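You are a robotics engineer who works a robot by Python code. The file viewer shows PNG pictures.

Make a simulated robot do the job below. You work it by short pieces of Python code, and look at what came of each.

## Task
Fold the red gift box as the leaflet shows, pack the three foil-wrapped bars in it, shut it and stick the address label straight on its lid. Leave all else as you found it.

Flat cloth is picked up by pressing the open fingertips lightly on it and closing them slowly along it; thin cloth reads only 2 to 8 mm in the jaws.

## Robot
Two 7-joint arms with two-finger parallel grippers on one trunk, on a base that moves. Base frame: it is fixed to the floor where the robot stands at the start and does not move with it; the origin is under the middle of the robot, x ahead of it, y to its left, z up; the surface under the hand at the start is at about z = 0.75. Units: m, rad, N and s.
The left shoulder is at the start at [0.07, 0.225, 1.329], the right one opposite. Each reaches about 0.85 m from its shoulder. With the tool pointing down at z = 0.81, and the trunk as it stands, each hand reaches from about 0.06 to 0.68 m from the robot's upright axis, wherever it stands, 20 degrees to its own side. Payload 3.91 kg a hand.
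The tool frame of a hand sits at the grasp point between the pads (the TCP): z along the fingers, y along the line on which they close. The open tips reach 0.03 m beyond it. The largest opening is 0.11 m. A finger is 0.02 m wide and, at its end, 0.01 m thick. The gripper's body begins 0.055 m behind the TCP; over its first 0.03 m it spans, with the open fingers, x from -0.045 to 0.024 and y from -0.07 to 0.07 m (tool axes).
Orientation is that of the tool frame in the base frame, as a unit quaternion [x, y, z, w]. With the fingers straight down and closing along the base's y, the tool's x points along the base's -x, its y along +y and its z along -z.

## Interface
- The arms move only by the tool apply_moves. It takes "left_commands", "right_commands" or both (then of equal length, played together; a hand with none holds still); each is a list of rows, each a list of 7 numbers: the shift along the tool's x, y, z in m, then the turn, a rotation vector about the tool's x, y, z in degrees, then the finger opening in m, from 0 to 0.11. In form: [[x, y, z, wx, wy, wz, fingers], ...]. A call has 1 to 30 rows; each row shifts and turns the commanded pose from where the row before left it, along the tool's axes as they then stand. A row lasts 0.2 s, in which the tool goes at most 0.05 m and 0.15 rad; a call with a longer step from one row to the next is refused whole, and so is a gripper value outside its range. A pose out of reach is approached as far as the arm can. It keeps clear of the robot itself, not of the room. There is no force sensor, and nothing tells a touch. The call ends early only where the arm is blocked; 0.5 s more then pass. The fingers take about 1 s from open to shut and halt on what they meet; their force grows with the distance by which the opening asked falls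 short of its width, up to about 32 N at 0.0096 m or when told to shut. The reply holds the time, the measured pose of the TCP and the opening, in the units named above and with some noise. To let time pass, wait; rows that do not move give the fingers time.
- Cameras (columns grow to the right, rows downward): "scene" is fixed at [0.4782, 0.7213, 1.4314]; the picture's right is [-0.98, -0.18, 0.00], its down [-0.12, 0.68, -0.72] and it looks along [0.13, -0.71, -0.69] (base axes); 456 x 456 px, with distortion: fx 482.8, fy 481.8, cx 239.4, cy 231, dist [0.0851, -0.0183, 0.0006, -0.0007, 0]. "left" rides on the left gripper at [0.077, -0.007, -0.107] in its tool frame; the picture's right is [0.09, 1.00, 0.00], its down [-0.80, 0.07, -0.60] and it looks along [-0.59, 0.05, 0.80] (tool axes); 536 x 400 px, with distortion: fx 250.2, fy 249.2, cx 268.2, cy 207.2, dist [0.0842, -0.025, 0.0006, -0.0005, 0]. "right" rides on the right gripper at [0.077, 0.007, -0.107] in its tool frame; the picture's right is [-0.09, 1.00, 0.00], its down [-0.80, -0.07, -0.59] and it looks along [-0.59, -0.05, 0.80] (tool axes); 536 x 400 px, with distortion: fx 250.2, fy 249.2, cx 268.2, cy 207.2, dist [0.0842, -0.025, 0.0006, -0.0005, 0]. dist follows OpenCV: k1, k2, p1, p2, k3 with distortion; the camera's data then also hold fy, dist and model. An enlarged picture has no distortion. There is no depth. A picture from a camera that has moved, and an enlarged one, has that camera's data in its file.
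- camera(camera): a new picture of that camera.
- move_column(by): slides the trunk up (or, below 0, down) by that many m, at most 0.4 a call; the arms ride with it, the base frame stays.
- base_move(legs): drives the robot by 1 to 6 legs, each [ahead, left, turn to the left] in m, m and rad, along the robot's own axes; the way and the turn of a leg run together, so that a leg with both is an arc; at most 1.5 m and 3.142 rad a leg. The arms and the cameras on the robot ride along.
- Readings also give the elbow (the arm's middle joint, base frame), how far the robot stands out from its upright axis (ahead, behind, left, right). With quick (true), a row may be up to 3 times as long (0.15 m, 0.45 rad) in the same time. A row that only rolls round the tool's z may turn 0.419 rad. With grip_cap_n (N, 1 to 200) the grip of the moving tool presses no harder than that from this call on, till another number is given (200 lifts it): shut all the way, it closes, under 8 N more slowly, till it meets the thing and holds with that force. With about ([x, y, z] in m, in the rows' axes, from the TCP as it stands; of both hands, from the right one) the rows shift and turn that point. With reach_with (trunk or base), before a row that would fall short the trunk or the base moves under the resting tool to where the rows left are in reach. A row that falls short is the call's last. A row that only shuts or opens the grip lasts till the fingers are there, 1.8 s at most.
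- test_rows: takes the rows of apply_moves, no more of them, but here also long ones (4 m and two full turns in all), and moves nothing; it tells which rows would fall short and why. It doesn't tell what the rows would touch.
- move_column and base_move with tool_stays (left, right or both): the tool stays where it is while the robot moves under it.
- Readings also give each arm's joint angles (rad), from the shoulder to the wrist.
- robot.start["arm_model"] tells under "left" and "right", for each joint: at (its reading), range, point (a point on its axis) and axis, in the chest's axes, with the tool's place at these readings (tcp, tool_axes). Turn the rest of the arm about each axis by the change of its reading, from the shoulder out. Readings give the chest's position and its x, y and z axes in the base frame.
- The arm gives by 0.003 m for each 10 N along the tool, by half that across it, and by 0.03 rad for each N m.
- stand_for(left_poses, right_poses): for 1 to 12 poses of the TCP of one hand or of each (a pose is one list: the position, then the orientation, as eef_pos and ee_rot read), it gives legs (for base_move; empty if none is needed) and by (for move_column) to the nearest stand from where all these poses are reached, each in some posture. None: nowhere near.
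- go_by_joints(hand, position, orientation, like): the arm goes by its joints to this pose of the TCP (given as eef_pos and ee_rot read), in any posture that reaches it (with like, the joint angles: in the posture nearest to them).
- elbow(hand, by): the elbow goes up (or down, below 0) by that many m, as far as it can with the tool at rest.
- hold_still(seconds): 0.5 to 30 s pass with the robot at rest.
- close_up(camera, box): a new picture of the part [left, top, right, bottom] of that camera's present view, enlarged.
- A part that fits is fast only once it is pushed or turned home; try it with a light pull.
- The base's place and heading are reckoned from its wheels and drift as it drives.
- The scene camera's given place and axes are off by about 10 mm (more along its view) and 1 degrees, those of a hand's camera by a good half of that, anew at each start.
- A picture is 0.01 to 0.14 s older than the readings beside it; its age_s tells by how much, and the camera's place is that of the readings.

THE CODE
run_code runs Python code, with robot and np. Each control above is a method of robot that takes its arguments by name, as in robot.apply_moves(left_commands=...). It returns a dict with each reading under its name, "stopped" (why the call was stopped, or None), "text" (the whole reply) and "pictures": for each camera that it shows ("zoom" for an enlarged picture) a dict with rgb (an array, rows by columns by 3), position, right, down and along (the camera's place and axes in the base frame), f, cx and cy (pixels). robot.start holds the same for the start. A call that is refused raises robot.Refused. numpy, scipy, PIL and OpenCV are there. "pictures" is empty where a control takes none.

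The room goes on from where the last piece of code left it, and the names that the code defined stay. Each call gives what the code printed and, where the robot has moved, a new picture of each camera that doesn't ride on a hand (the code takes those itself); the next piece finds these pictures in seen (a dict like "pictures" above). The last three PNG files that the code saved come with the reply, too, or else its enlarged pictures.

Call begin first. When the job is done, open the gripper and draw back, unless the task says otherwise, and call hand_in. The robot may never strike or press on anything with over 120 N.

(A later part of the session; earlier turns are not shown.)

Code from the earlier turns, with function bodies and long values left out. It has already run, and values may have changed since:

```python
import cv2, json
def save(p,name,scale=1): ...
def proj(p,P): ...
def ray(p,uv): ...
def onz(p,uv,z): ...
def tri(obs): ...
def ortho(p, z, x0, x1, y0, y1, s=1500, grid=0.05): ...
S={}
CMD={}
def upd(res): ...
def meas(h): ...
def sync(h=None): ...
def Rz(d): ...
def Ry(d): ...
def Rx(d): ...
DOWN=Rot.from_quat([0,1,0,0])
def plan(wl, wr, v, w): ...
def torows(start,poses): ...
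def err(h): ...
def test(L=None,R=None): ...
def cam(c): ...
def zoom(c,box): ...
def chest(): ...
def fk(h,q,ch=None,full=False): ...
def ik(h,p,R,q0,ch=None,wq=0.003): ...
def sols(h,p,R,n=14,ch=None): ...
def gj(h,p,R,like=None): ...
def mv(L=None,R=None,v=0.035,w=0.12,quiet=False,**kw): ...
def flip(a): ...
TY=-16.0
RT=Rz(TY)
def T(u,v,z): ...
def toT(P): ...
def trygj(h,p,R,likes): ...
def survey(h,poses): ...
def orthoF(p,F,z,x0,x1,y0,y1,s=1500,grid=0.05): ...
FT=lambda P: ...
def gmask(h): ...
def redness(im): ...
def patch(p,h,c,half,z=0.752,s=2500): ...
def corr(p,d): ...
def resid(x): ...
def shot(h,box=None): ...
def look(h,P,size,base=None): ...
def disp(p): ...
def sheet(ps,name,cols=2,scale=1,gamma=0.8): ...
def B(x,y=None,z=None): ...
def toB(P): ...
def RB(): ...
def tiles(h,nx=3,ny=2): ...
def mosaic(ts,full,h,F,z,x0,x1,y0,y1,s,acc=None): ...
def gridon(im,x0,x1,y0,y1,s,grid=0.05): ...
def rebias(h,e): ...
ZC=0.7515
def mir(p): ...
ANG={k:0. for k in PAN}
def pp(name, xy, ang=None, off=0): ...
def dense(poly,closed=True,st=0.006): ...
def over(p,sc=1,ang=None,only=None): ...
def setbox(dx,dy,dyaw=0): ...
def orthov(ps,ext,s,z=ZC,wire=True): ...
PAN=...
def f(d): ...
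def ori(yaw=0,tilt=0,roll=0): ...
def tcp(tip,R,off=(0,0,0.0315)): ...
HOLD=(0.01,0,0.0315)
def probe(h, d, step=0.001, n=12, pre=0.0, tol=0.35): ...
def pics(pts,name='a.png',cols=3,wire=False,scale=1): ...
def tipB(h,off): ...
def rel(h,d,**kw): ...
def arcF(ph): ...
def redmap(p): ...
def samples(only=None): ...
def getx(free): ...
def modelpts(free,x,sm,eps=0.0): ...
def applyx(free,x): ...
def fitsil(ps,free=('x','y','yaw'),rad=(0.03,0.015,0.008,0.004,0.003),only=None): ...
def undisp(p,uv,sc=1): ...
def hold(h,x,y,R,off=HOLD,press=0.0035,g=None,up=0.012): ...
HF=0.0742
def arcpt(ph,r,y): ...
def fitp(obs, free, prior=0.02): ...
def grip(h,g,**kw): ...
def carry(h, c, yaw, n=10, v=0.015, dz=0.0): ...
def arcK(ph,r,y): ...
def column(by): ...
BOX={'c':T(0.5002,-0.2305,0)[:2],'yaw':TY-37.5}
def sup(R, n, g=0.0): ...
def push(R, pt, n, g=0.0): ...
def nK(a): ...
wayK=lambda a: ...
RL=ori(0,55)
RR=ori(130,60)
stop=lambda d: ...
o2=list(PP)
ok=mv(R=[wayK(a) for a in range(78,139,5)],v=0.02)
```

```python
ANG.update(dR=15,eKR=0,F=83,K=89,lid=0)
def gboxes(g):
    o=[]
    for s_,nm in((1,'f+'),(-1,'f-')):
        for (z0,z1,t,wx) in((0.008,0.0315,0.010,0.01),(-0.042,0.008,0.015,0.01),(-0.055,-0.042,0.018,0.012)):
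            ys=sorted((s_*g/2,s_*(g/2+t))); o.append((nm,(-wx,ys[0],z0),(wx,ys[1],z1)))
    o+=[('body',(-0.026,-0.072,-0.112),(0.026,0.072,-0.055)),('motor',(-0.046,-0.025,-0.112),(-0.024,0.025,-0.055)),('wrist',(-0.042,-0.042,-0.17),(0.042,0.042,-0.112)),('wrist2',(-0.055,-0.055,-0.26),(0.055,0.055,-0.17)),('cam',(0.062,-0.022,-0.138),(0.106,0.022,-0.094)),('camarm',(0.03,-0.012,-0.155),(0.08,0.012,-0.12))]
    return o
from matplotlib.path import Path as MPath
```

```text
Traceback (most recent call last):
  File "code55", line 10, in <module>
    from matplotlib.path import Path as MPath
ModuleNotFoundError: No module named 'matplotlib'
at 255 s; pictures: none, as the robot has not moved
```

```python
def fillpts(poly,st=0.005):
    poly=np.array(poly); lo,hi=poly.min(0),poly.max(0); c=np.float32(poly*1000)
    G=[(x,y) for x in np.arange(lo[0],hi[0],st) for y in np.arange(lo[1],hi[1],st) if cv2.pointPolygonTest(c,(x*1000,y*1000),False)>0]
    return np.vstack([np.array(G).reshape(-1,2),dense(poly,st=0.003)])
FILL={n:fillpts(v[3]) for n,v in PAN.items()}
def clear(p,R,g,ang=None,lim=0.006,skip=()):
    a=dict(ANG); a.update(ang or {}); out={}
    bx=gboxes(g)
    for n in PAN:
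        if n in skip: continue
        X=R.inv().apply(B(pp(n,FILL[n],a))-p)
        for nm,lo,hi in bx:
            q=np.maximum(np.array(lo)-X,X-np.array(hi)); d=(np.linalg.norm(np.maximum(q,0),axis=1)+np.minimum(q.max(1),0)).min()
            if d<lim: out[nm+'|'+n]=min(out.get(nm+'|'+n,1e3),round(float(d*1000),1))
    for nm,lo,hi in bx:
        C=R.apply(np.array([(x,y,z) for x in(lo[0],hi[0]) for y in(lo[1],hi[1]) for z in(lo[2],hi[2])]))+p; Ct=toT(C)
        m=(Ct[:,0]>0.385)&(Ct[:,1]>-0.378)
        if m.any() and Ct[m,2].min()-0.75<lim: out[nm+'|table']=min(out.get(nm+'|table',1e3),round(float(Ct[m,2].min()-0.75)*1000,1))
    return out
def hclear(a,b):
    (p,R,g),(q,Q,g2)=a,b; best=(1,'')
    for nm,lo,hi in gboxes(g):
        X=np.array(np.meshgrid(*[np.linspace(lo[i],hi[i],5) for i in range(3)])).reshape(3,-1).T
        X=Q.inv().apply(R.apply(X)+p-q)
        for n2,l2,h2 in gboxes(g2):
            t=np.maximum(np.array(l2)-X,X-np.array(h2)); d=(np.linalg.norm(np.maximum(t,0),axis=1)+np.minimum(t.max(1),0)).min()
            if d<best[0]: best=(round(float(d),3),nm+'|'+n2)
    return best
mv(R=(T(0.40,-0.55,0.98),RT*Rz(50)*Ry(-30)*DOWN),quiet=True)
RG=RB()*Ry(-6)*Rz(-90)*DOWN
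g=pp('F',(-HF-0.06,0.035))[0]; print(g,clear(B(g),RG,0.04))
mv(L=[(B(g+[-0.02,0.02,0.08]),RG,0.04),(B(g+[-0.005,0,0.06]),RG),(B(g),RG)])
pics([('scene',(-0.07,0.04,0.8),100),('left',(0,0,0),None)],wire=True)
```

```text
[-0.0815  0.035   0.8111] {}
left at [ 0.3917 -0.2514  0.8116] err mm [-0.2  0.9  0.5] deg [ 0.3 -0.2  0.3] grip 0.0404 t 259.5
at 259 s; pictures: scene, a.png
```

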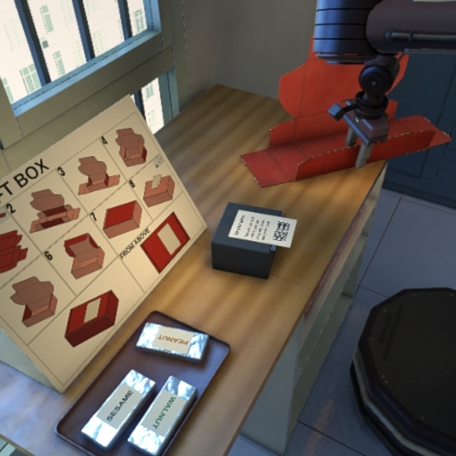

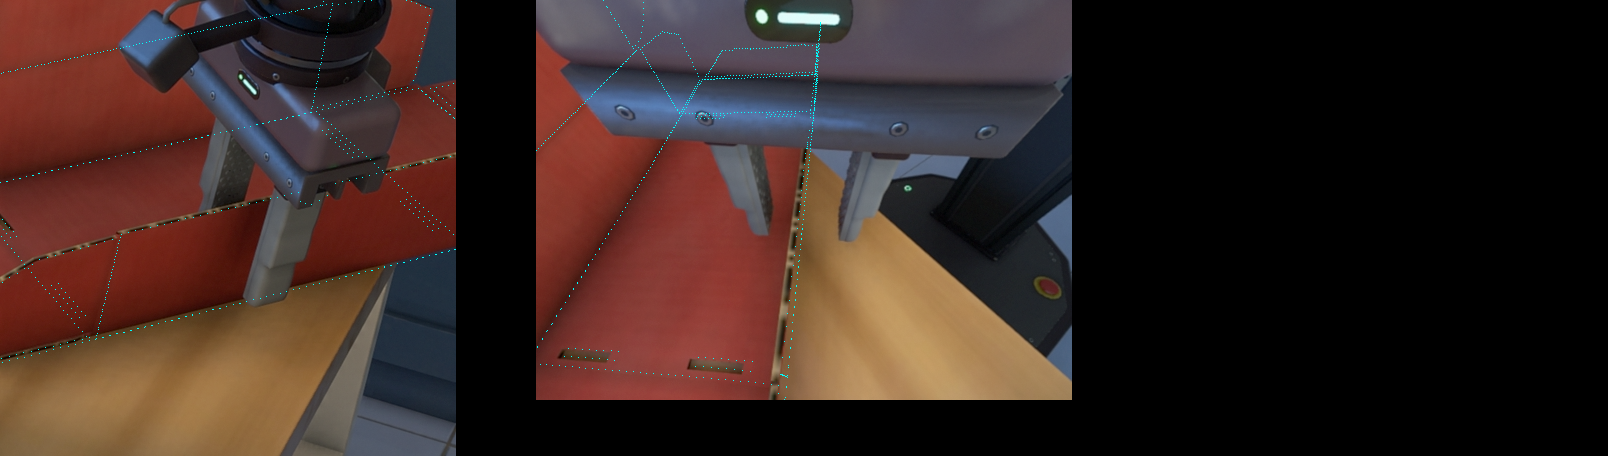

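```python
grip('left',0.008,quiet=True); grip('left',0.0,grip_cap_n=15)
carry('left',T(0.50,-0.21,0),TY+2,dz=0.0005)
grip('left',0.04,grip_cap_n=200,quiet=True); rel('left',(-0.006,0,0.07),quiet=True)
mv(L=(B(-0.02,0.16,0.93),ori(-80,25),0.11),R=(B(-0.0,-0.2,0.92),ori(85,25),0.11))
upd(robot.hold_still(seconds=0.5))
pics([('scene',(0.03,-0.0,0.86),240),('right',(0,0,0),None),('left',(0,0,0),None)])
sheet([over(p) for p in PP[1:]],'a.png',2,1.5)
```

```text
left at [ 0.3925 -0.2511  0.8116] err mm [0.6 1.2 0.5] deg [-0.  -0.2  0.3] grip 0.0024 t 261.8
left at [ 0.3518 -0.2853  0.8118] err mm [-0.3  0.7  0.7] deg [0.2 0.  0.2] grip 0.0025 t 266.2
left at [ 0.4403 -0.1791  0.9311] err mm [-1.7  0.5  1.1] deg [ 0.3 -0.   0.1] grip 0.1094 t 271.1
right at [ 0.3723 -0.5327  0.9212] err mm [-2.1  1.   1.2] deg [-0.   0.3  0.1] grip 0.1099 t 271.1
at 272 s; pictures: scene, a.png
```

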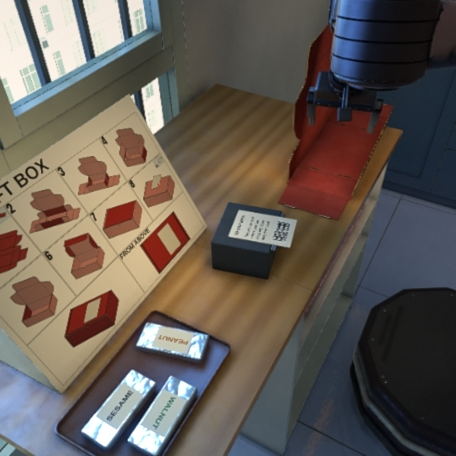

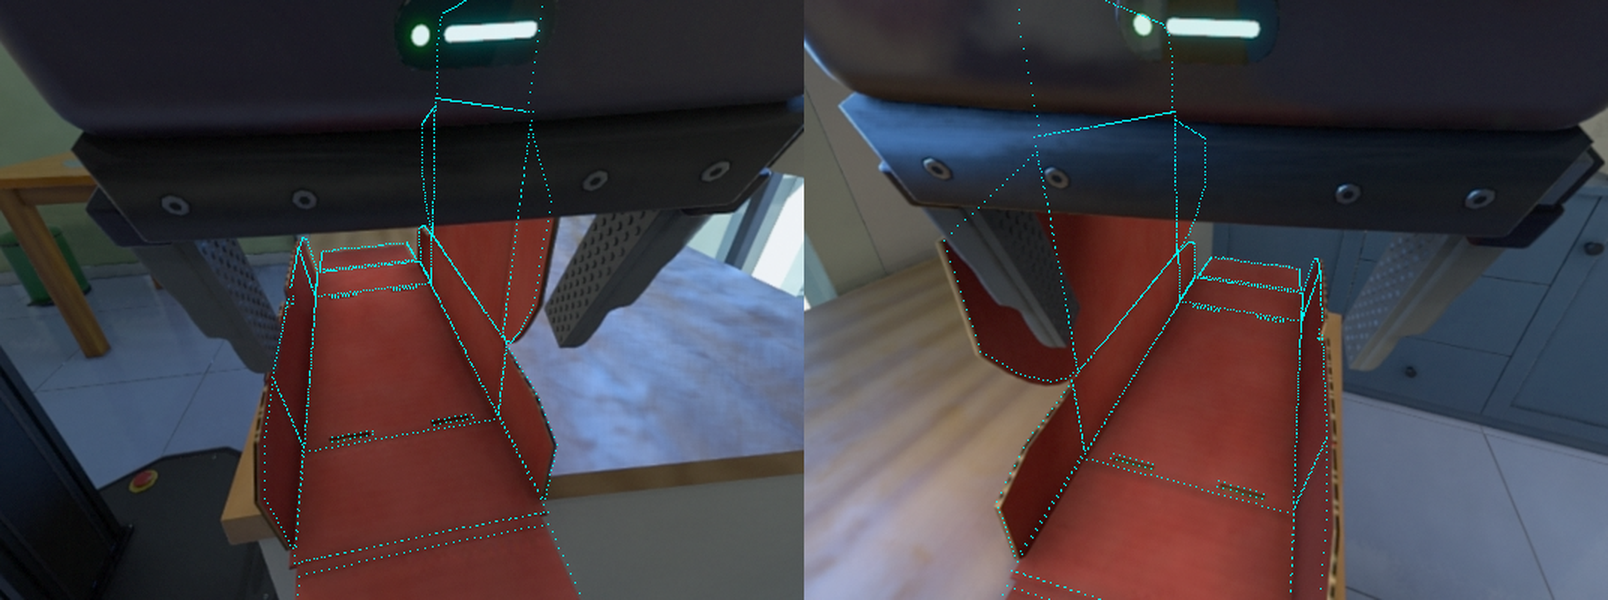

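```python
ANG['F']=78
def oriS(side,fwd=0,yaw=0):
    # closing axis across the box; side>0 leans the hand's top to the left, fwd>0 toward the robot
    return RB()*Rz(yaw)*Rx(-side)*Ry(-fwd)*DOWN
def nF(a): return np.array([np.sin(np.radians(a)),0,np.cos(np.radians(a))])
RL=ori(-35,12); RR=ori(30,58)
wayF=lambda a:(push(RR,arcpt(a,0.058,-0.045),nF(a)),RR)
pl_=tcp((0.012,0.05,ZC),RL,HOLD)
for a in (80,110,138):
    print(a,clear(pl_,RL,0.05,{'F':a}),clear(*wayF(a),0,{'F':a}),hclear((pl_,RL,0.05),(*wayF(a),0)))
test(L=[(pl_+[0,0,0.12],RL),(pl_,RL)],R=[(B(-0.15,-0.15,0.9),ori(50,45)),wayF(60),wayF(90),wayF(138)])
```

```text
80 {'f+|base': 0.3, 'f-|base': 0.3, 'f+|table': 1.5, 'f-|table': 1.5} {'f+|F': 5.5, 'f-|F': 1.0} (0.061, 'body|f+')
110 {'f+|base': 0.3, 'f-|base': 0.3, 'f+|table': 1.5, 'f-|table': 1.5} {'f+|F': 5.6, 'f-|F': 1.2} (0.044, 'body|f+')
138 {'f+|base': 0.3, 'f-|base': 0.3, 'f-|F': 2.8, 'f+|table': 1.5, 'f-|table': 1.5} {'f+|F': 4.3, 'f-|F': 1.8} (0.044, 'body|f+')
every row is in reach
at 272 s; pictures: scene
```

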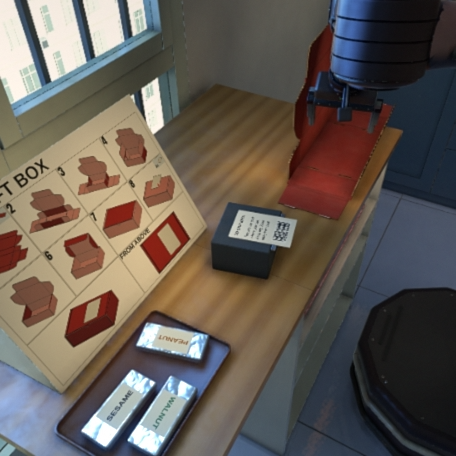

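```python
mv(L=(tcp((0.0,0.05,ZC+0.12),RL,HOLD),RL,0.05),quiet=True)
hold('left',0.014,0.045,RL,g=0.05,press=0.006)
ok=mv(R=[(B(-0.15,-0.15,0.9),ori(50,45),0.0),(wayF(55)[0]+RB().apply([-0.02,0,0.01]),RR)]+[wayF(a) for a in range(60,138,7)],v=0.025)
upd(robot.hold_still(seconds=2))
pics([('scene',(-0.03,0.06,0.79),130)]); o1=PP[0]
mv(R=[wayF(a) for a in range(130,60,-10)]+[(B(-0.15,-0.15,0.88),ori(50,45)),(B(-0.03,-0.22,0.90),ori(88,35),0.11)],v=0.025)
upd(robot.hold_still(seconds=1))
pics([('right',(0,-0.14,0.78),200)])
ANG['F']=88
sheet([over(o1,ang=dict(ANG,F=137)),over(PP[0])],'a.png',2,1.5)
```

```text
left holds [0.0144 0.0443 0.7511] over 5.8
right at [ 0.3481 -0.3807  0.8144] err mm [-2.5  1.1  1.4] deg [0.2 0.5 0.1] grip 0.0001 t 282.2
right at [ 0.3409 -0.5448  0.8972] err mm [ 0.5  1.1 -2.8] deg [-0.  -0.   0.1] grip 0.11 t 288.8
at 290 s; pictures: scene, a.png
```

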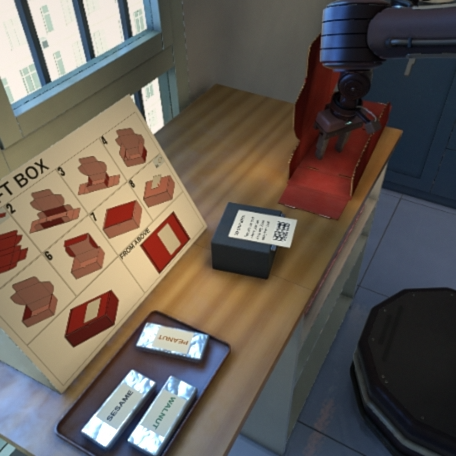

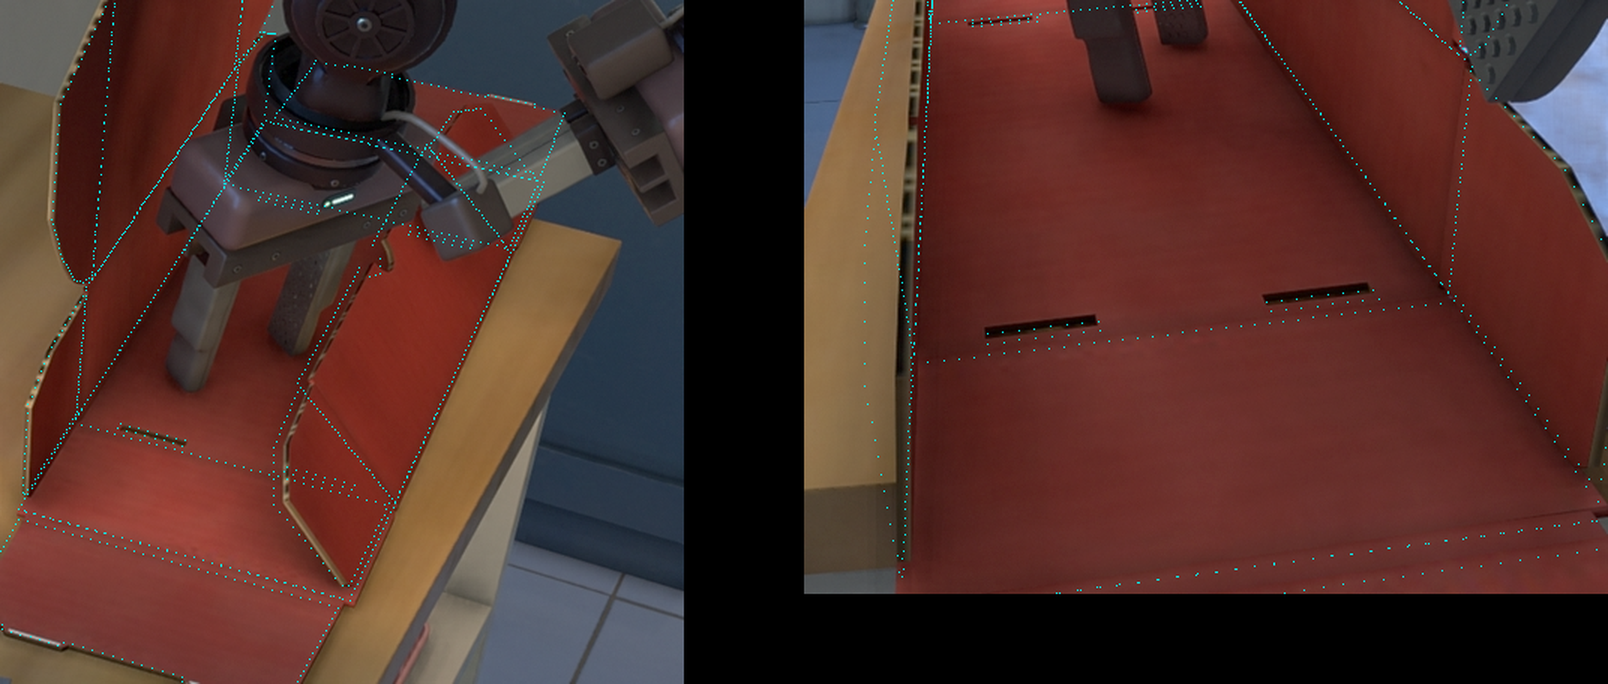

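```python
ANG.update(F=91,K=88)
EY=0.1118
def earway(which,s_,e,r=0.054,z=0.028):
    # which: -1 front, +1 back ; s_: +1 left, -1 right
    a=np.radians(e); d=np.array([-which*np.sin(a),s_*np.cos(a),0]); n=np.array([-which*np.cos(a),-s_*np.sin(a),0])
    t=np.clip(e/130,0,1)
    if which<0: R=ori(-s_*(55+10*t),38-12*t)
    else: R=ori(-s_*(95-40*np.clip((e-20)/90,0,1)),45-10*t)
    return (push(R,np.array([which*HF,s_*EY,ZC+z])+r*d,n),R)
hl=(CMD['left'][0],CMD['left'][1],0.05)
for w_,nm in((-1,'eFR'),(1,'eKR')):
    for e in (-15,0,30,60,90,110,132):
        a={nm:max(e,0)}; 
        if w_>0: a['eFR']=88
        print(nm,e,clear(*earway(w_,-1,e),0,a),hclear(hl,(*earway(w_,-1,e),0)))
test(R=[earway(-1,-1,e) for e in(-15,30,90,132)]+[earway(1,-1,e) for e in(-15,30,90,132)])
```

```text
eFR -15 {} (0.162, 'body|f+')
eFR 0 {'f-|eFR': 1.5} (0.16, 'body|f+')
eFR 30 {'f+|eFR': 5.8, 'f-|eFR': 1.7} (0.147, 'body|f+')
eFR 60 {'f+|eFR': 1.6, 'f-|eFR': 1.7} (0.125, 'body|f+')
eFR 90 {'f+|eFR': 1.2, 'f-|eFR': 5.8} (0.099, 'body|motor')
eFR 110 {'f+|eFR': 1.4} (0.079, 'body|motor')
eFR 132 {'f+|eFR': -0.0} (0.059, 'body|motor')
eKR -15 {} (0.174, 'body|f+')
eKR 0 {'f+|eKR': -3.3} (0.169, 'body|f+')
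eKR 30 {'f+|eKR': -0.0} (0.156, 'body|f+')
eKR 60 {'f+|eKR': 1.6} (0.133, 'body|f+')
eKR 90 {'f+|eKR': 1.0, 'f-|eKR': 5.4} (0.106, 'body|f+')
eKR 110 {'f+|eFR': -1.9, 'f+|eKR': 1.9, 'f-|eKR': 4.2} (0.078, 'body|body')
eKR 132 {'f+|eKR': 3.1, 'f-|eKR': 2.0, 'body|dR': -1.3} (0.054, 'body|body')
every row is in reach
at 290 s; pictures: scene
```

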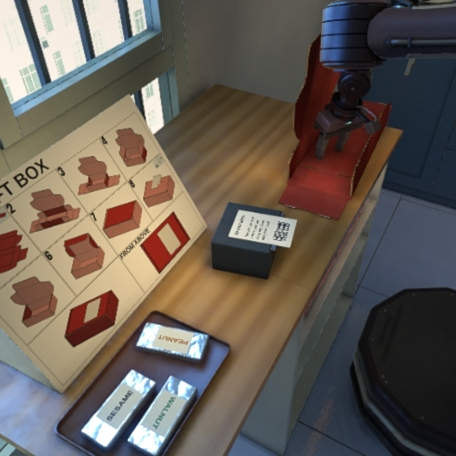

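```python
def ear(h,w_,s_,emax=131,wait=1.0,e0=-20):
    key='L' if h=='left' else 'R'
    st=earway(w_,s_,e0); out=RB().apply([w_*0.012,s_*0.05,0.02])
    ok=mv(**{key:[(st[0]+out+RB().apply([0,s_*0.02,0.06]),st[1],0.0),(st[0]+out,st[1],0.0)]},quiet=True)
    ok=ok and mv(**{key:[earway(w_,s_,e) for e in np.linspace(e0,emax,20)]},v=0.02)
    if not ok: return False
    upd(robot.hold_still(seconds=wait))
    globals()['EARPIC']=shot(h)
    en=earway(w_,s_,66)
    return mv(**{key:[earway(w_,s_,e) for e in np.linspace(emax,66,7)[1:]]+[(en[0]+RB().apply([0,s_*0.04,0.03]),en[1])]},v=0.02,quiet=True)
mv(R=(B(0.0,-0.27,0.86),ori(90,40),0.0),quiet=True)
ear('right',1,-1); e1=EARPIC
mv(R=(B(-0.04,-0.22,0.88),ori(70,38),0.0),quiet=True)
ear('right',-1,-1); e2=EARPIC
mv(R=(B(-0.01,-0.13,0.88),ori(70,12),0.11),quiet=True)
upd(robot.hold_still(seconds=1))
ANG.update(eFR=87,eKR=87)
pics([('right',(0,-0.11,0.8),260)])
sheet([over(e1,ang=dict(ANG,eKR=131,eFR=0)),over(e2,ang=dict(ANG,eFR=131)),PP[0],over(PP[0])],'a.png',2,1.4)
```

```text
right at [ 0.413  -0.4384  0.8048] err mm [-1.8  1.1 -0.5] deg [-0.2 -0.3  0.3] grip 0.0 t 298.9
right at [ 0.3668 -0.4347  0.8083] err mm [-2.2 -6.8  0.5] deg [-1.2  0.5 -1.2] grip 0.0 t 309.5
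at 315 s; pictures: scene, a.png
```

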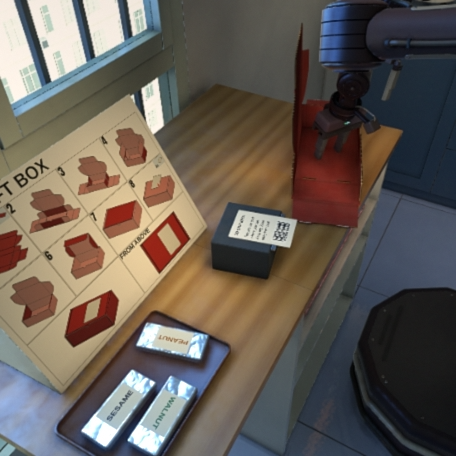

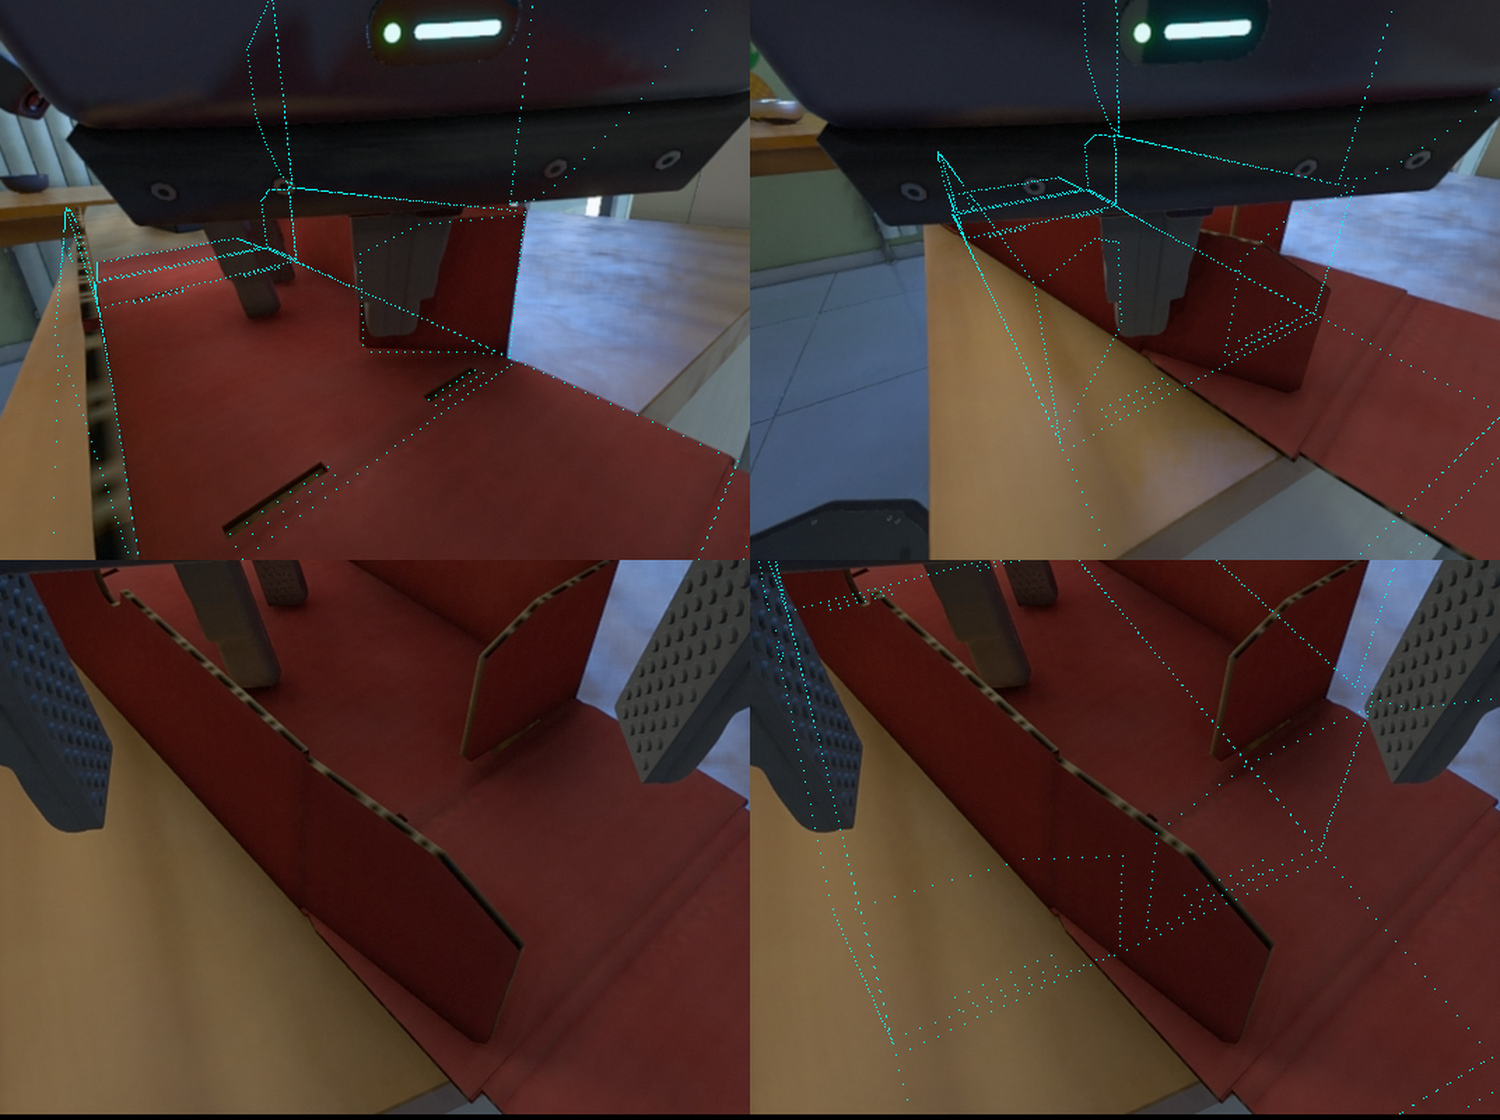

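```python
print(err('left'),S['left_gripper_width'])
rel('left',(0,0,0.015),quiet=True,v=0.008)
mv(L=[(CMD['left'][0]+[0,0,0.10],None),(B(-0.06,0.14,0.92),ori(-60,22),0.11)],quiet=True)
upd(robot.hold_still(seconds=0.5))
pics([('scene',(0.03,-0.0,0.86),240),('right',(0,0,0),None),('left',(0,0,0),None)])
setbox(0.03,0.01,18); ANG.update(eFR=12,eKR=92,F=93)
fitsil(PP,('x','y','yaw'),rad=(0.03,0.02,0.012,0.008,0.005))
sheet([over(p) for p in PP],'a.png',2,1.4)
```

```text
(array([ 3.8618, -0.0534,  5.1748]), array([-0.1325, -0.2873,  0.4214])) 0.0493
fit {'x': np.float64(0.1), 'y': np.float64(27.4), 'yaw': np.float64(-2.6)} n 711 med 1.55 boxT [ 0.5204 -0.1731] yaw 17.45
at 318 s; pictures: scene, a.png
```

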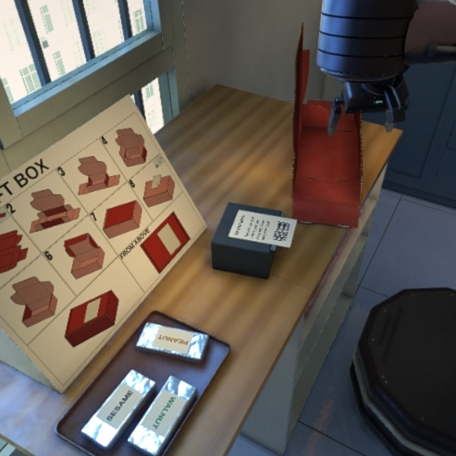

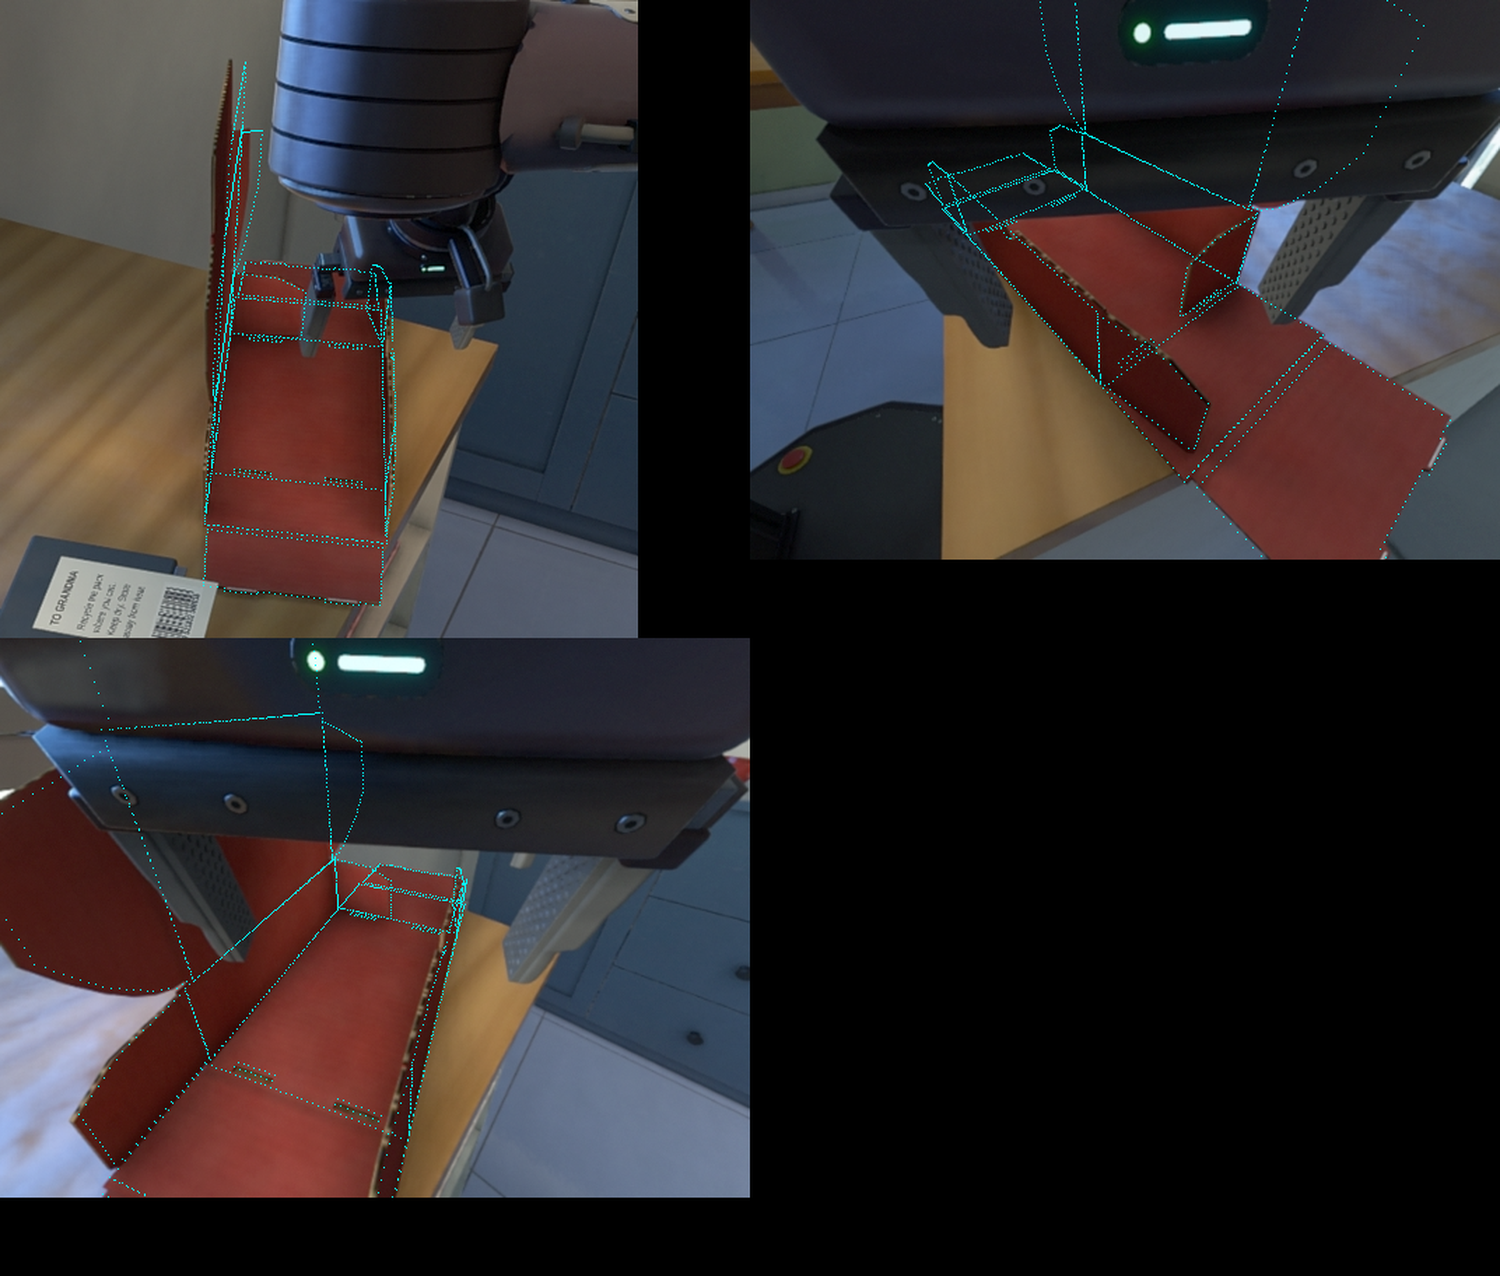

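```python
fitsil(PP[1:],('x','y','yaw','F','K','eFR','eKR'),rad=(0.006,0.004,0.003))
def earpinch(s_,e,r=0.04,z=0.058,lean=-8,dx=0.002):
    a=np.radians(e); d=np.array([np.sin(a),s_*np.cos(a),0])
    return (B(np.array([-HF+dx,s_*EY,ZC+z])+r*d),ori(-s_*(90+e),lean))
for e in (12,50,70,90,110,131): print(e,clear(*earpinch(-1,e),0.003,{'eFR':e},lim=0.01))
print(clear(*earpinch(-1,12),0.035,lim=0.01))
p_,R_=earpinch(-1,ANG['eFR'])
test(R=[(p_+[0,0,0.07],R_),(p_,R_)]+[earpinch(-1,e) for e in(50,90,131)])
```

```text
fit {'x': np.float64(-0.4), 'y': np.float64(0.3), 'yaw': np.float64(0.2), 'F': np.float64(95.7), 'K': np.float64(85.6), 'eFR': np.float64(9.2), 'eKR': np.float64(90.5)} n 431 med 0.63 boxT [ 0.5199 -0.173 ] yaw 17.69
12 {'f+|eFR': 2.3, 'f-|eFR': -3.0}
50 {'f+|eFR': 2.0, 'f-|eFR': -1.4}
70 {'f+|eFR': 1.9, 'f-|eFR': -0.1}
90 {'f+|eFR': 1.5, 'f-|eFR': 1.5}
110 {'f+|eFR': -0.0, 'f-|eFR': 1.8}
131 {'f-|F': 5.4, 'f+|eFR': -1.4, 'f-|eFR': 1.9}
{}
every row is in reach
at 318 s; pictures: scene
```

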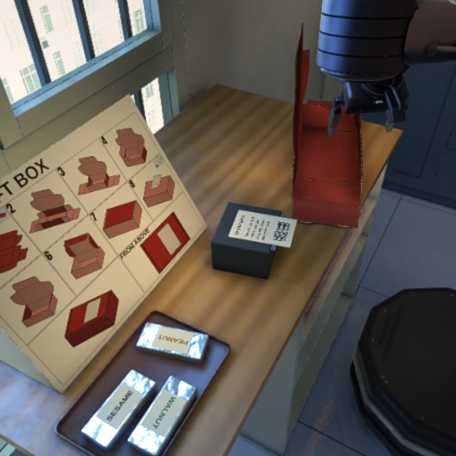

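```python
mv(L=(B(-0.06,0.17,0.93),ori(-75,25)),quiet=True)
p_,R_=earpinch(-1,9,dx=0.002)
ok=mv(R=[(p_+[0,0,0.07],R_,0.035),(p_,R_)],v=0.025)
grip('right',0.008,quiet=True); grip('right',0.0,grip_cap_n=12)
ok=mv(R=[earpinch(-1,e,dx=0.002-0.002*min(1,e/50)) for e in np.arange(15,66,5)],w=0.1)
pics([('right',(0,0,0),None),('left',(0,0,0),None)]); sheet([over(p,ang=dict(ANG,eFR=65,F=90)) for p in PP],'a.png',2,1.4)
```

```text
right at [ 0.3887 -0.4629  0.8112] err mm [-2.  -0.1  1.7] deg [ 0.2 -0.2  0.1] grip 0.0353 t 323.2
right at [ 0.3892 -0.461   0.8101] err mm [-1.5  1.8  0.6] deg [0.3 0.  0.1] grip 0.0023 t 324.9
right at [ 0.4173 -0.4376  0.8083] err mm [-0.7  1.8 -1.2] deg [-0.1  0.2 -0.2] grip 0.0027 t 327.8
at 328 s; pictures: scene, a.png
```

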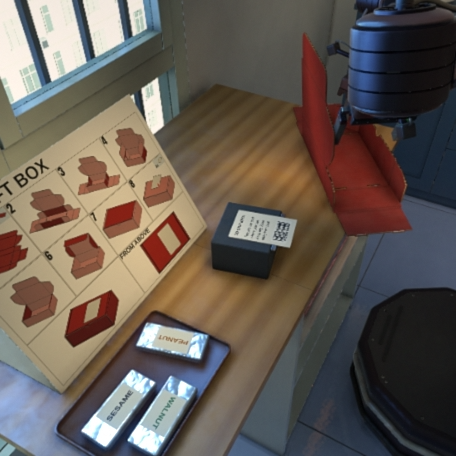

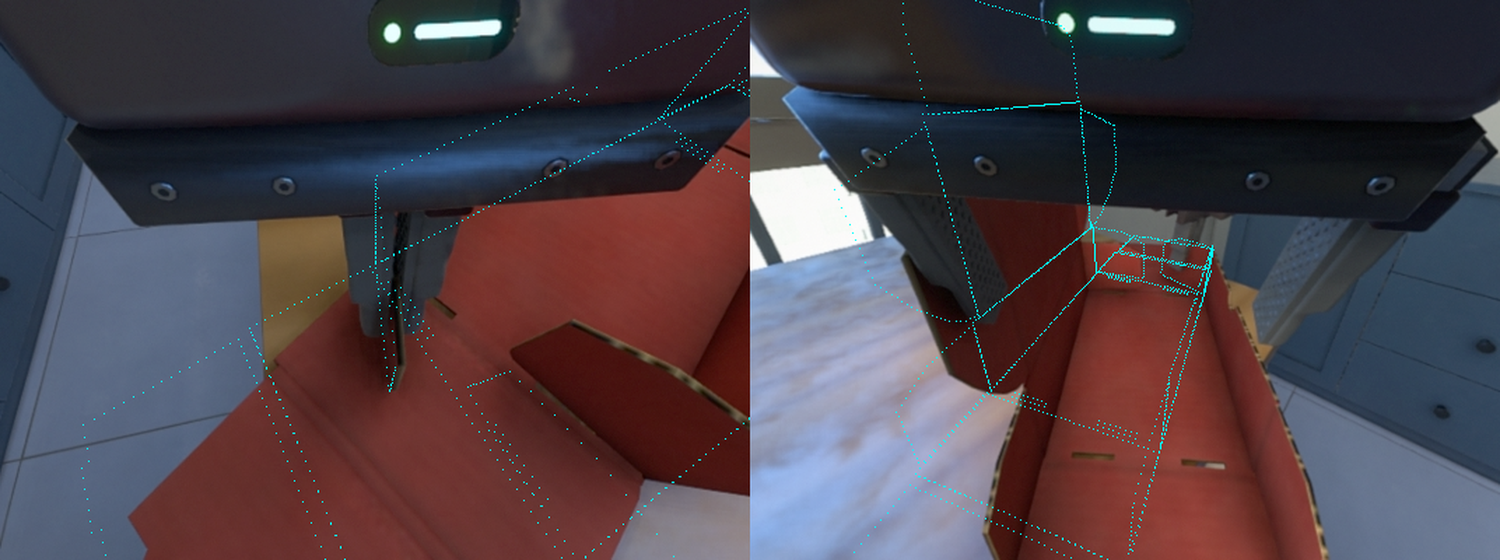

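```python
def rotabout(pt,d):
    P=B(pt); c=P+Rz(d).apply(np.r_[BOX['c'],0]-P); BOX['c']=c[:2]; BOX['yaw']+=d
rotabout((-HF,-EY,0),21); ANG.update(eFR=44,F=90)
pics([('scene',(0.03,-0.0,0.86),240),('right',(0,0,0),None),('left',(0,0,0),None)])
fitsil(PP,('x','y','yaw'),rad=(0.02,0.012,0.008,0.005)); fitsil(PP[1:],('x','y','yaw','F','K'),rad=(0.005,0.003))
sheet([over(p) for p in PP],'a.png',3,1)
d=RB().inv().apply(CMD['right'][1].apply([1,0,0])); enow=np.degrees(np.arctan2(d[0],-d[1])); print('ear',enow,toB(CMD['right'][0]),toB(earpinch(-1,enow,dx=0)[0]))
RL=ori(-60,15); pl_=tcp((-0.01,0.065,ZC),RL,HOLD)
print(clear(pl_,RL,0.06),hclear((pl_,RL,0.06),(*earpinch(-1,131),0)))
test(L=[(pl_+[0,0,0.12],RL),(pl_,RL)]); test(R=[earpinch(-1,e) for e in(60,90,131)]); print(S['right_joint angles'])
```

```text
fit {'x': np.float64(10.8), 'y': np.float64(-3.8), 'yaw': np.float64(-4.0)} n 557 med 1.22 boxT [ 0.482  -0.1646] yaw 34.67
fit {'x': np.float64(-2.8), 'y': np.float64(-0.7), 'yaw': np.float64(0.2), 'F': np.float64(92.0), 'K': np.float64(83.8)} n 212 med 0.61 boxT [ 0.4801 -0.1667] yaw 34.89
ear 47.804974825997505 [-0.0452 -0.1396  0.8095] [-0.0446 -0.1387  0.8095]
{'f+|base': 0.2, 'f-|base': 0.1, 'f+|table': 1.5, 'f-|table': 1.5} (0.043, 'body|body')
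every row is in reach
every row is in reach
[1.59, 0.724, -2.115, 1.808, -0.995, -0.236, -0.398]
at 328 s; pictures: scene, a.png
```

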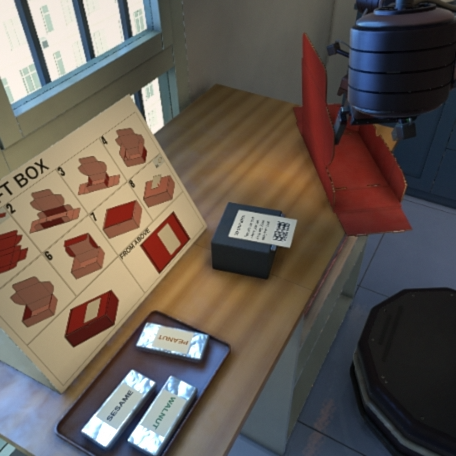

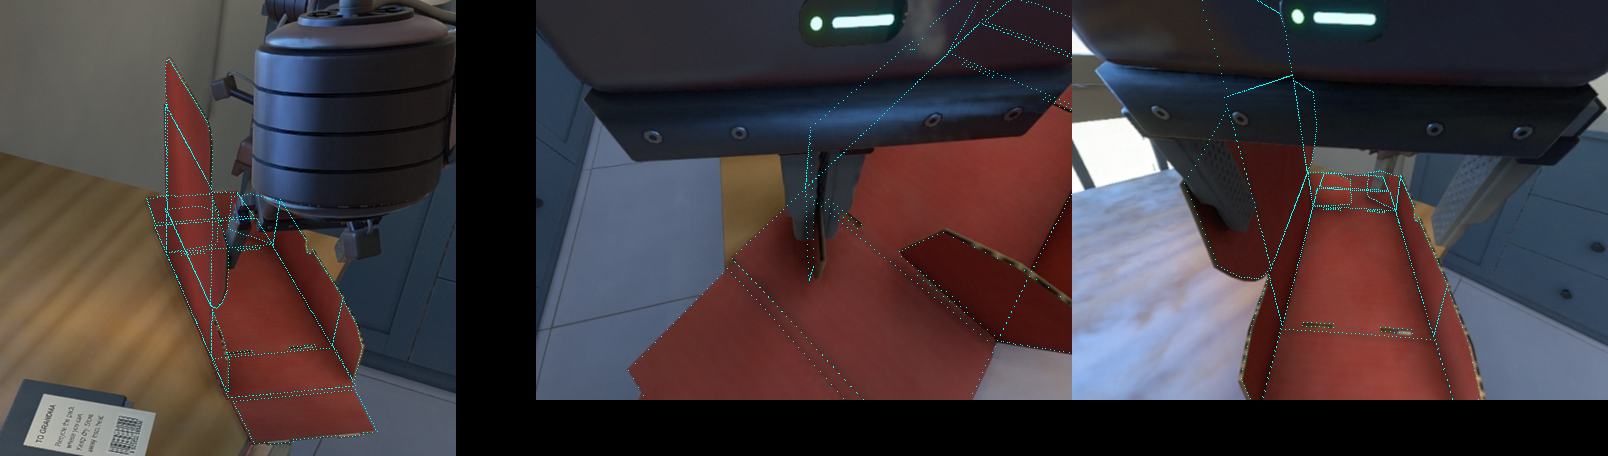

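```python
mv(L=(pl_+[0,0,0.12],RL,0.06),quiet=True)
hold('left',-0.01,0.065,RL,g=0.06,press=0.004)
off=CMD['right'][0]-earpinch(-1,enow,dx=0)[0]
ep=lambda e:(earpinch(-1,e,dx=0)[0]+off,earpinch(-1,e,dx=0)[1])
ok=mv(R=[ep(e) for e in np.arange(53,129,5)],w=0.1)
upd(robot.hold_still(seconds=0.7))
ok=mv(R=[ep(e) for e in np.arange(123,87,-5)],w=0.1)
grip('right',0.03,grip_cap_n=200)
upd(robot.hold_still(seconds=0.5))
pics([('right',(0,-0.11,0.78),220),('left',(0,-0.11,0.78),200)]); ANG['eFR']=88; sheet([over(p) for p in PP],'a.png',2,1.4)
```

```text
left holds [-0.0093  0.0663  0.7521] over 4.4
right at [ 0.4017 -0.3906  0.809 ] err mm [-1.4 -0.6 -0.5] deg [-0.1  0.3  0.4] grip 0.0027 t 335.9
right at [ 0.4182 -0.4109  0.8086] err mm [-1.3  1.  -0.9] deg [-0.1  0.2  0.6] grip 0.0027 t 338.7
right at [ 0.418  -0.4102  0.8081] err mm [-1.5  1.7 -1.4] deg [-0.1  0.2  0.1] grip 0.0296 t 339.4
at 340 s; pictures: scene, a.png
```

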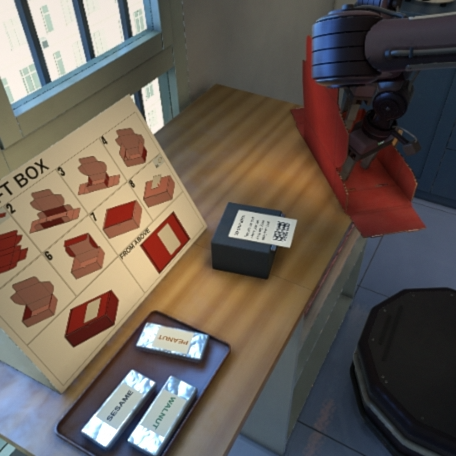

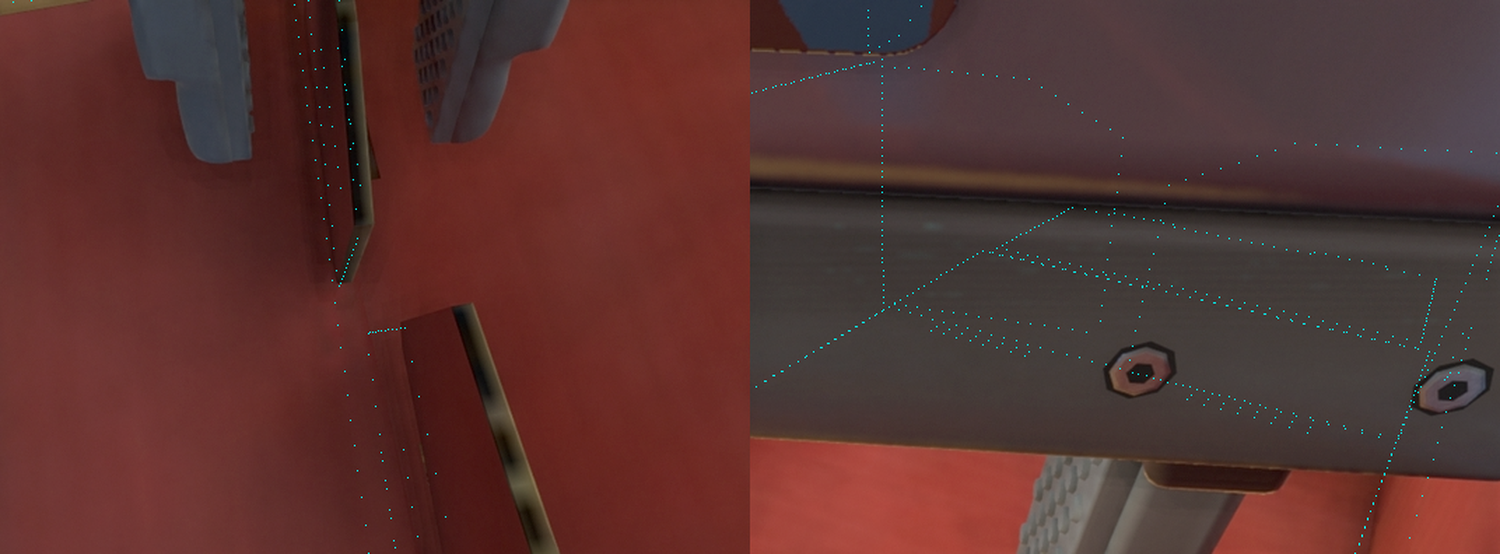

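```python
ANG.update(eKR=95,F=91,K=84)
rel('right',(0,0,0.07),quiet=True)
rel('left',(0,0,0.015),quiet=True,v=0.008)
mv(L=[(CMD['left'][0]+[0,0,0.10],None),(B(-0.03,0.2,0.92),ori(-80,30),0.11)],quiet=True)
RH=ori(45,14); ph=tcp((-0.005,-0.045,ZC),RH,HOLD); print(clear(ph,RH,0.06))
mv(R=[(B(-0.04,-0.10,0.89),ori(110,5)),(ph+[0,0,0.1],RH,0.06)],quiet=True)
hold('right',-0.005,-0.045,RH,g=0.06,press=0.004)
pics([('left',(0,0,0),None),('right',(0,0,0),None),('scene',(0.03,-0.0,0.86),240)])
fitsil(PP,('x','y','yaw','F','K'),rad=(0.008,0.005,0.003)); sheet([over(p) for p in PP],'a.png',3,1)
for w_,nm in((1,'eKL'),(-1,'eFL')):
    for e in (-15,0,60,110,130):
        a={nm:max(e,0)}; 
        if w_<0: a['eKL']=88
        print(nm,e,clear(*earway(w_,1,e),0,a),hclear((ph,RH,0.06),(*earway(w_,1,e),0)))
test(L=[earway(1,1,e) for e in(-15,30,90,132)]+[earway(-1,1,e) for e in(-15,30,90,132)])
```

```text
STOPPED None ['left hand out of reach, approached as far as the arm can: row 8 (row 8: joint 4, 5 at its end (1 is at the shoulder); short by 0.03 m and 0.087 rad)']
left err [ 13.2661 -23.4009  -6.7   ] [2.6055 1.9461 4.0451]
{'f+|base': 0.1, 'f-|base': 0.1, 'f+|table': 1.5, 'f-|table': 1.5}
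right holds [-0.0056 -0.0432  0.7506] over 3.7
fit {'x': np.float64(-1.1), 'y': np.float64(3.6), 'yaw': np.float64(1.0), 'F': np.float64(87.6), 'K': np.float64(83.8)} n 322 med 1.27 boxT [ 0.4772 -0.1644] yaw 35.86
eKL -15 {'f-|eKL': 4.9} (0.194, 'motor|f-')
eKL 0 {'f+|eKL': 5.8, 'f-|eKL': -3.7} (0.192, 'motor|f-')
eKL 60 {'f-|eKL': 0.1} (0.156, 'f+|f-')
eKL 110 {'f+|eKL': 4.6, 'f-|eKL': 1.9} (0.078, 'body|body')
eKL 130 {'f+|eKL': 3.9, 'f-|eKL': 4.4} (0.057, 'body|body')
eFL -15 {} (0.159, 'body|f-')
eFL 0 {'f+|eFL': 0.0} (0.159, 'body|f-')
eFL 60 {'f+|eFL': 1.3, 'f-|eFL': 1.1} (0.132, 'body|motor')
eFL 110 {'f-|eFL': 1.9} (0.087, 'body|motor')
eFL 130 {'f-|eFL': 2.5} (0.066, 'body|motor')
every row is in reach
at 352 s; pictures: scene, a.png
```

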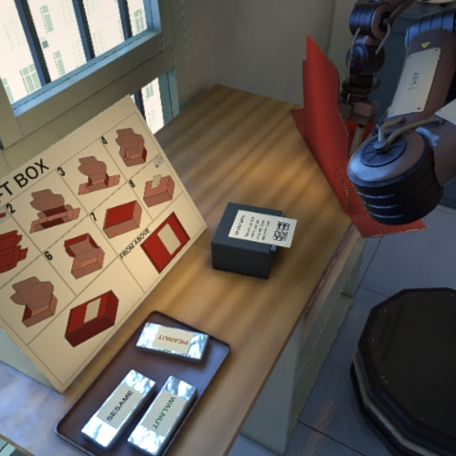

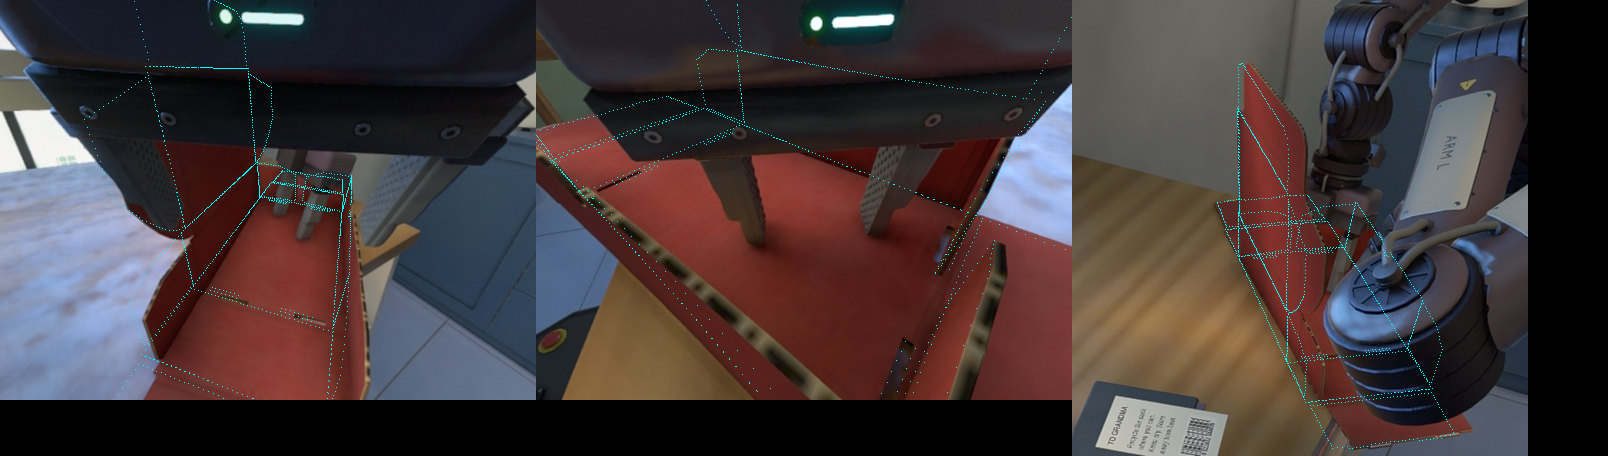

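```python
pics([('left',(0,0.11,0.78),230),('right',(0,-0.09,0.76),230)],scale=1.5,cols=2)
```

```text
at 352 s; pictures: a.png
```

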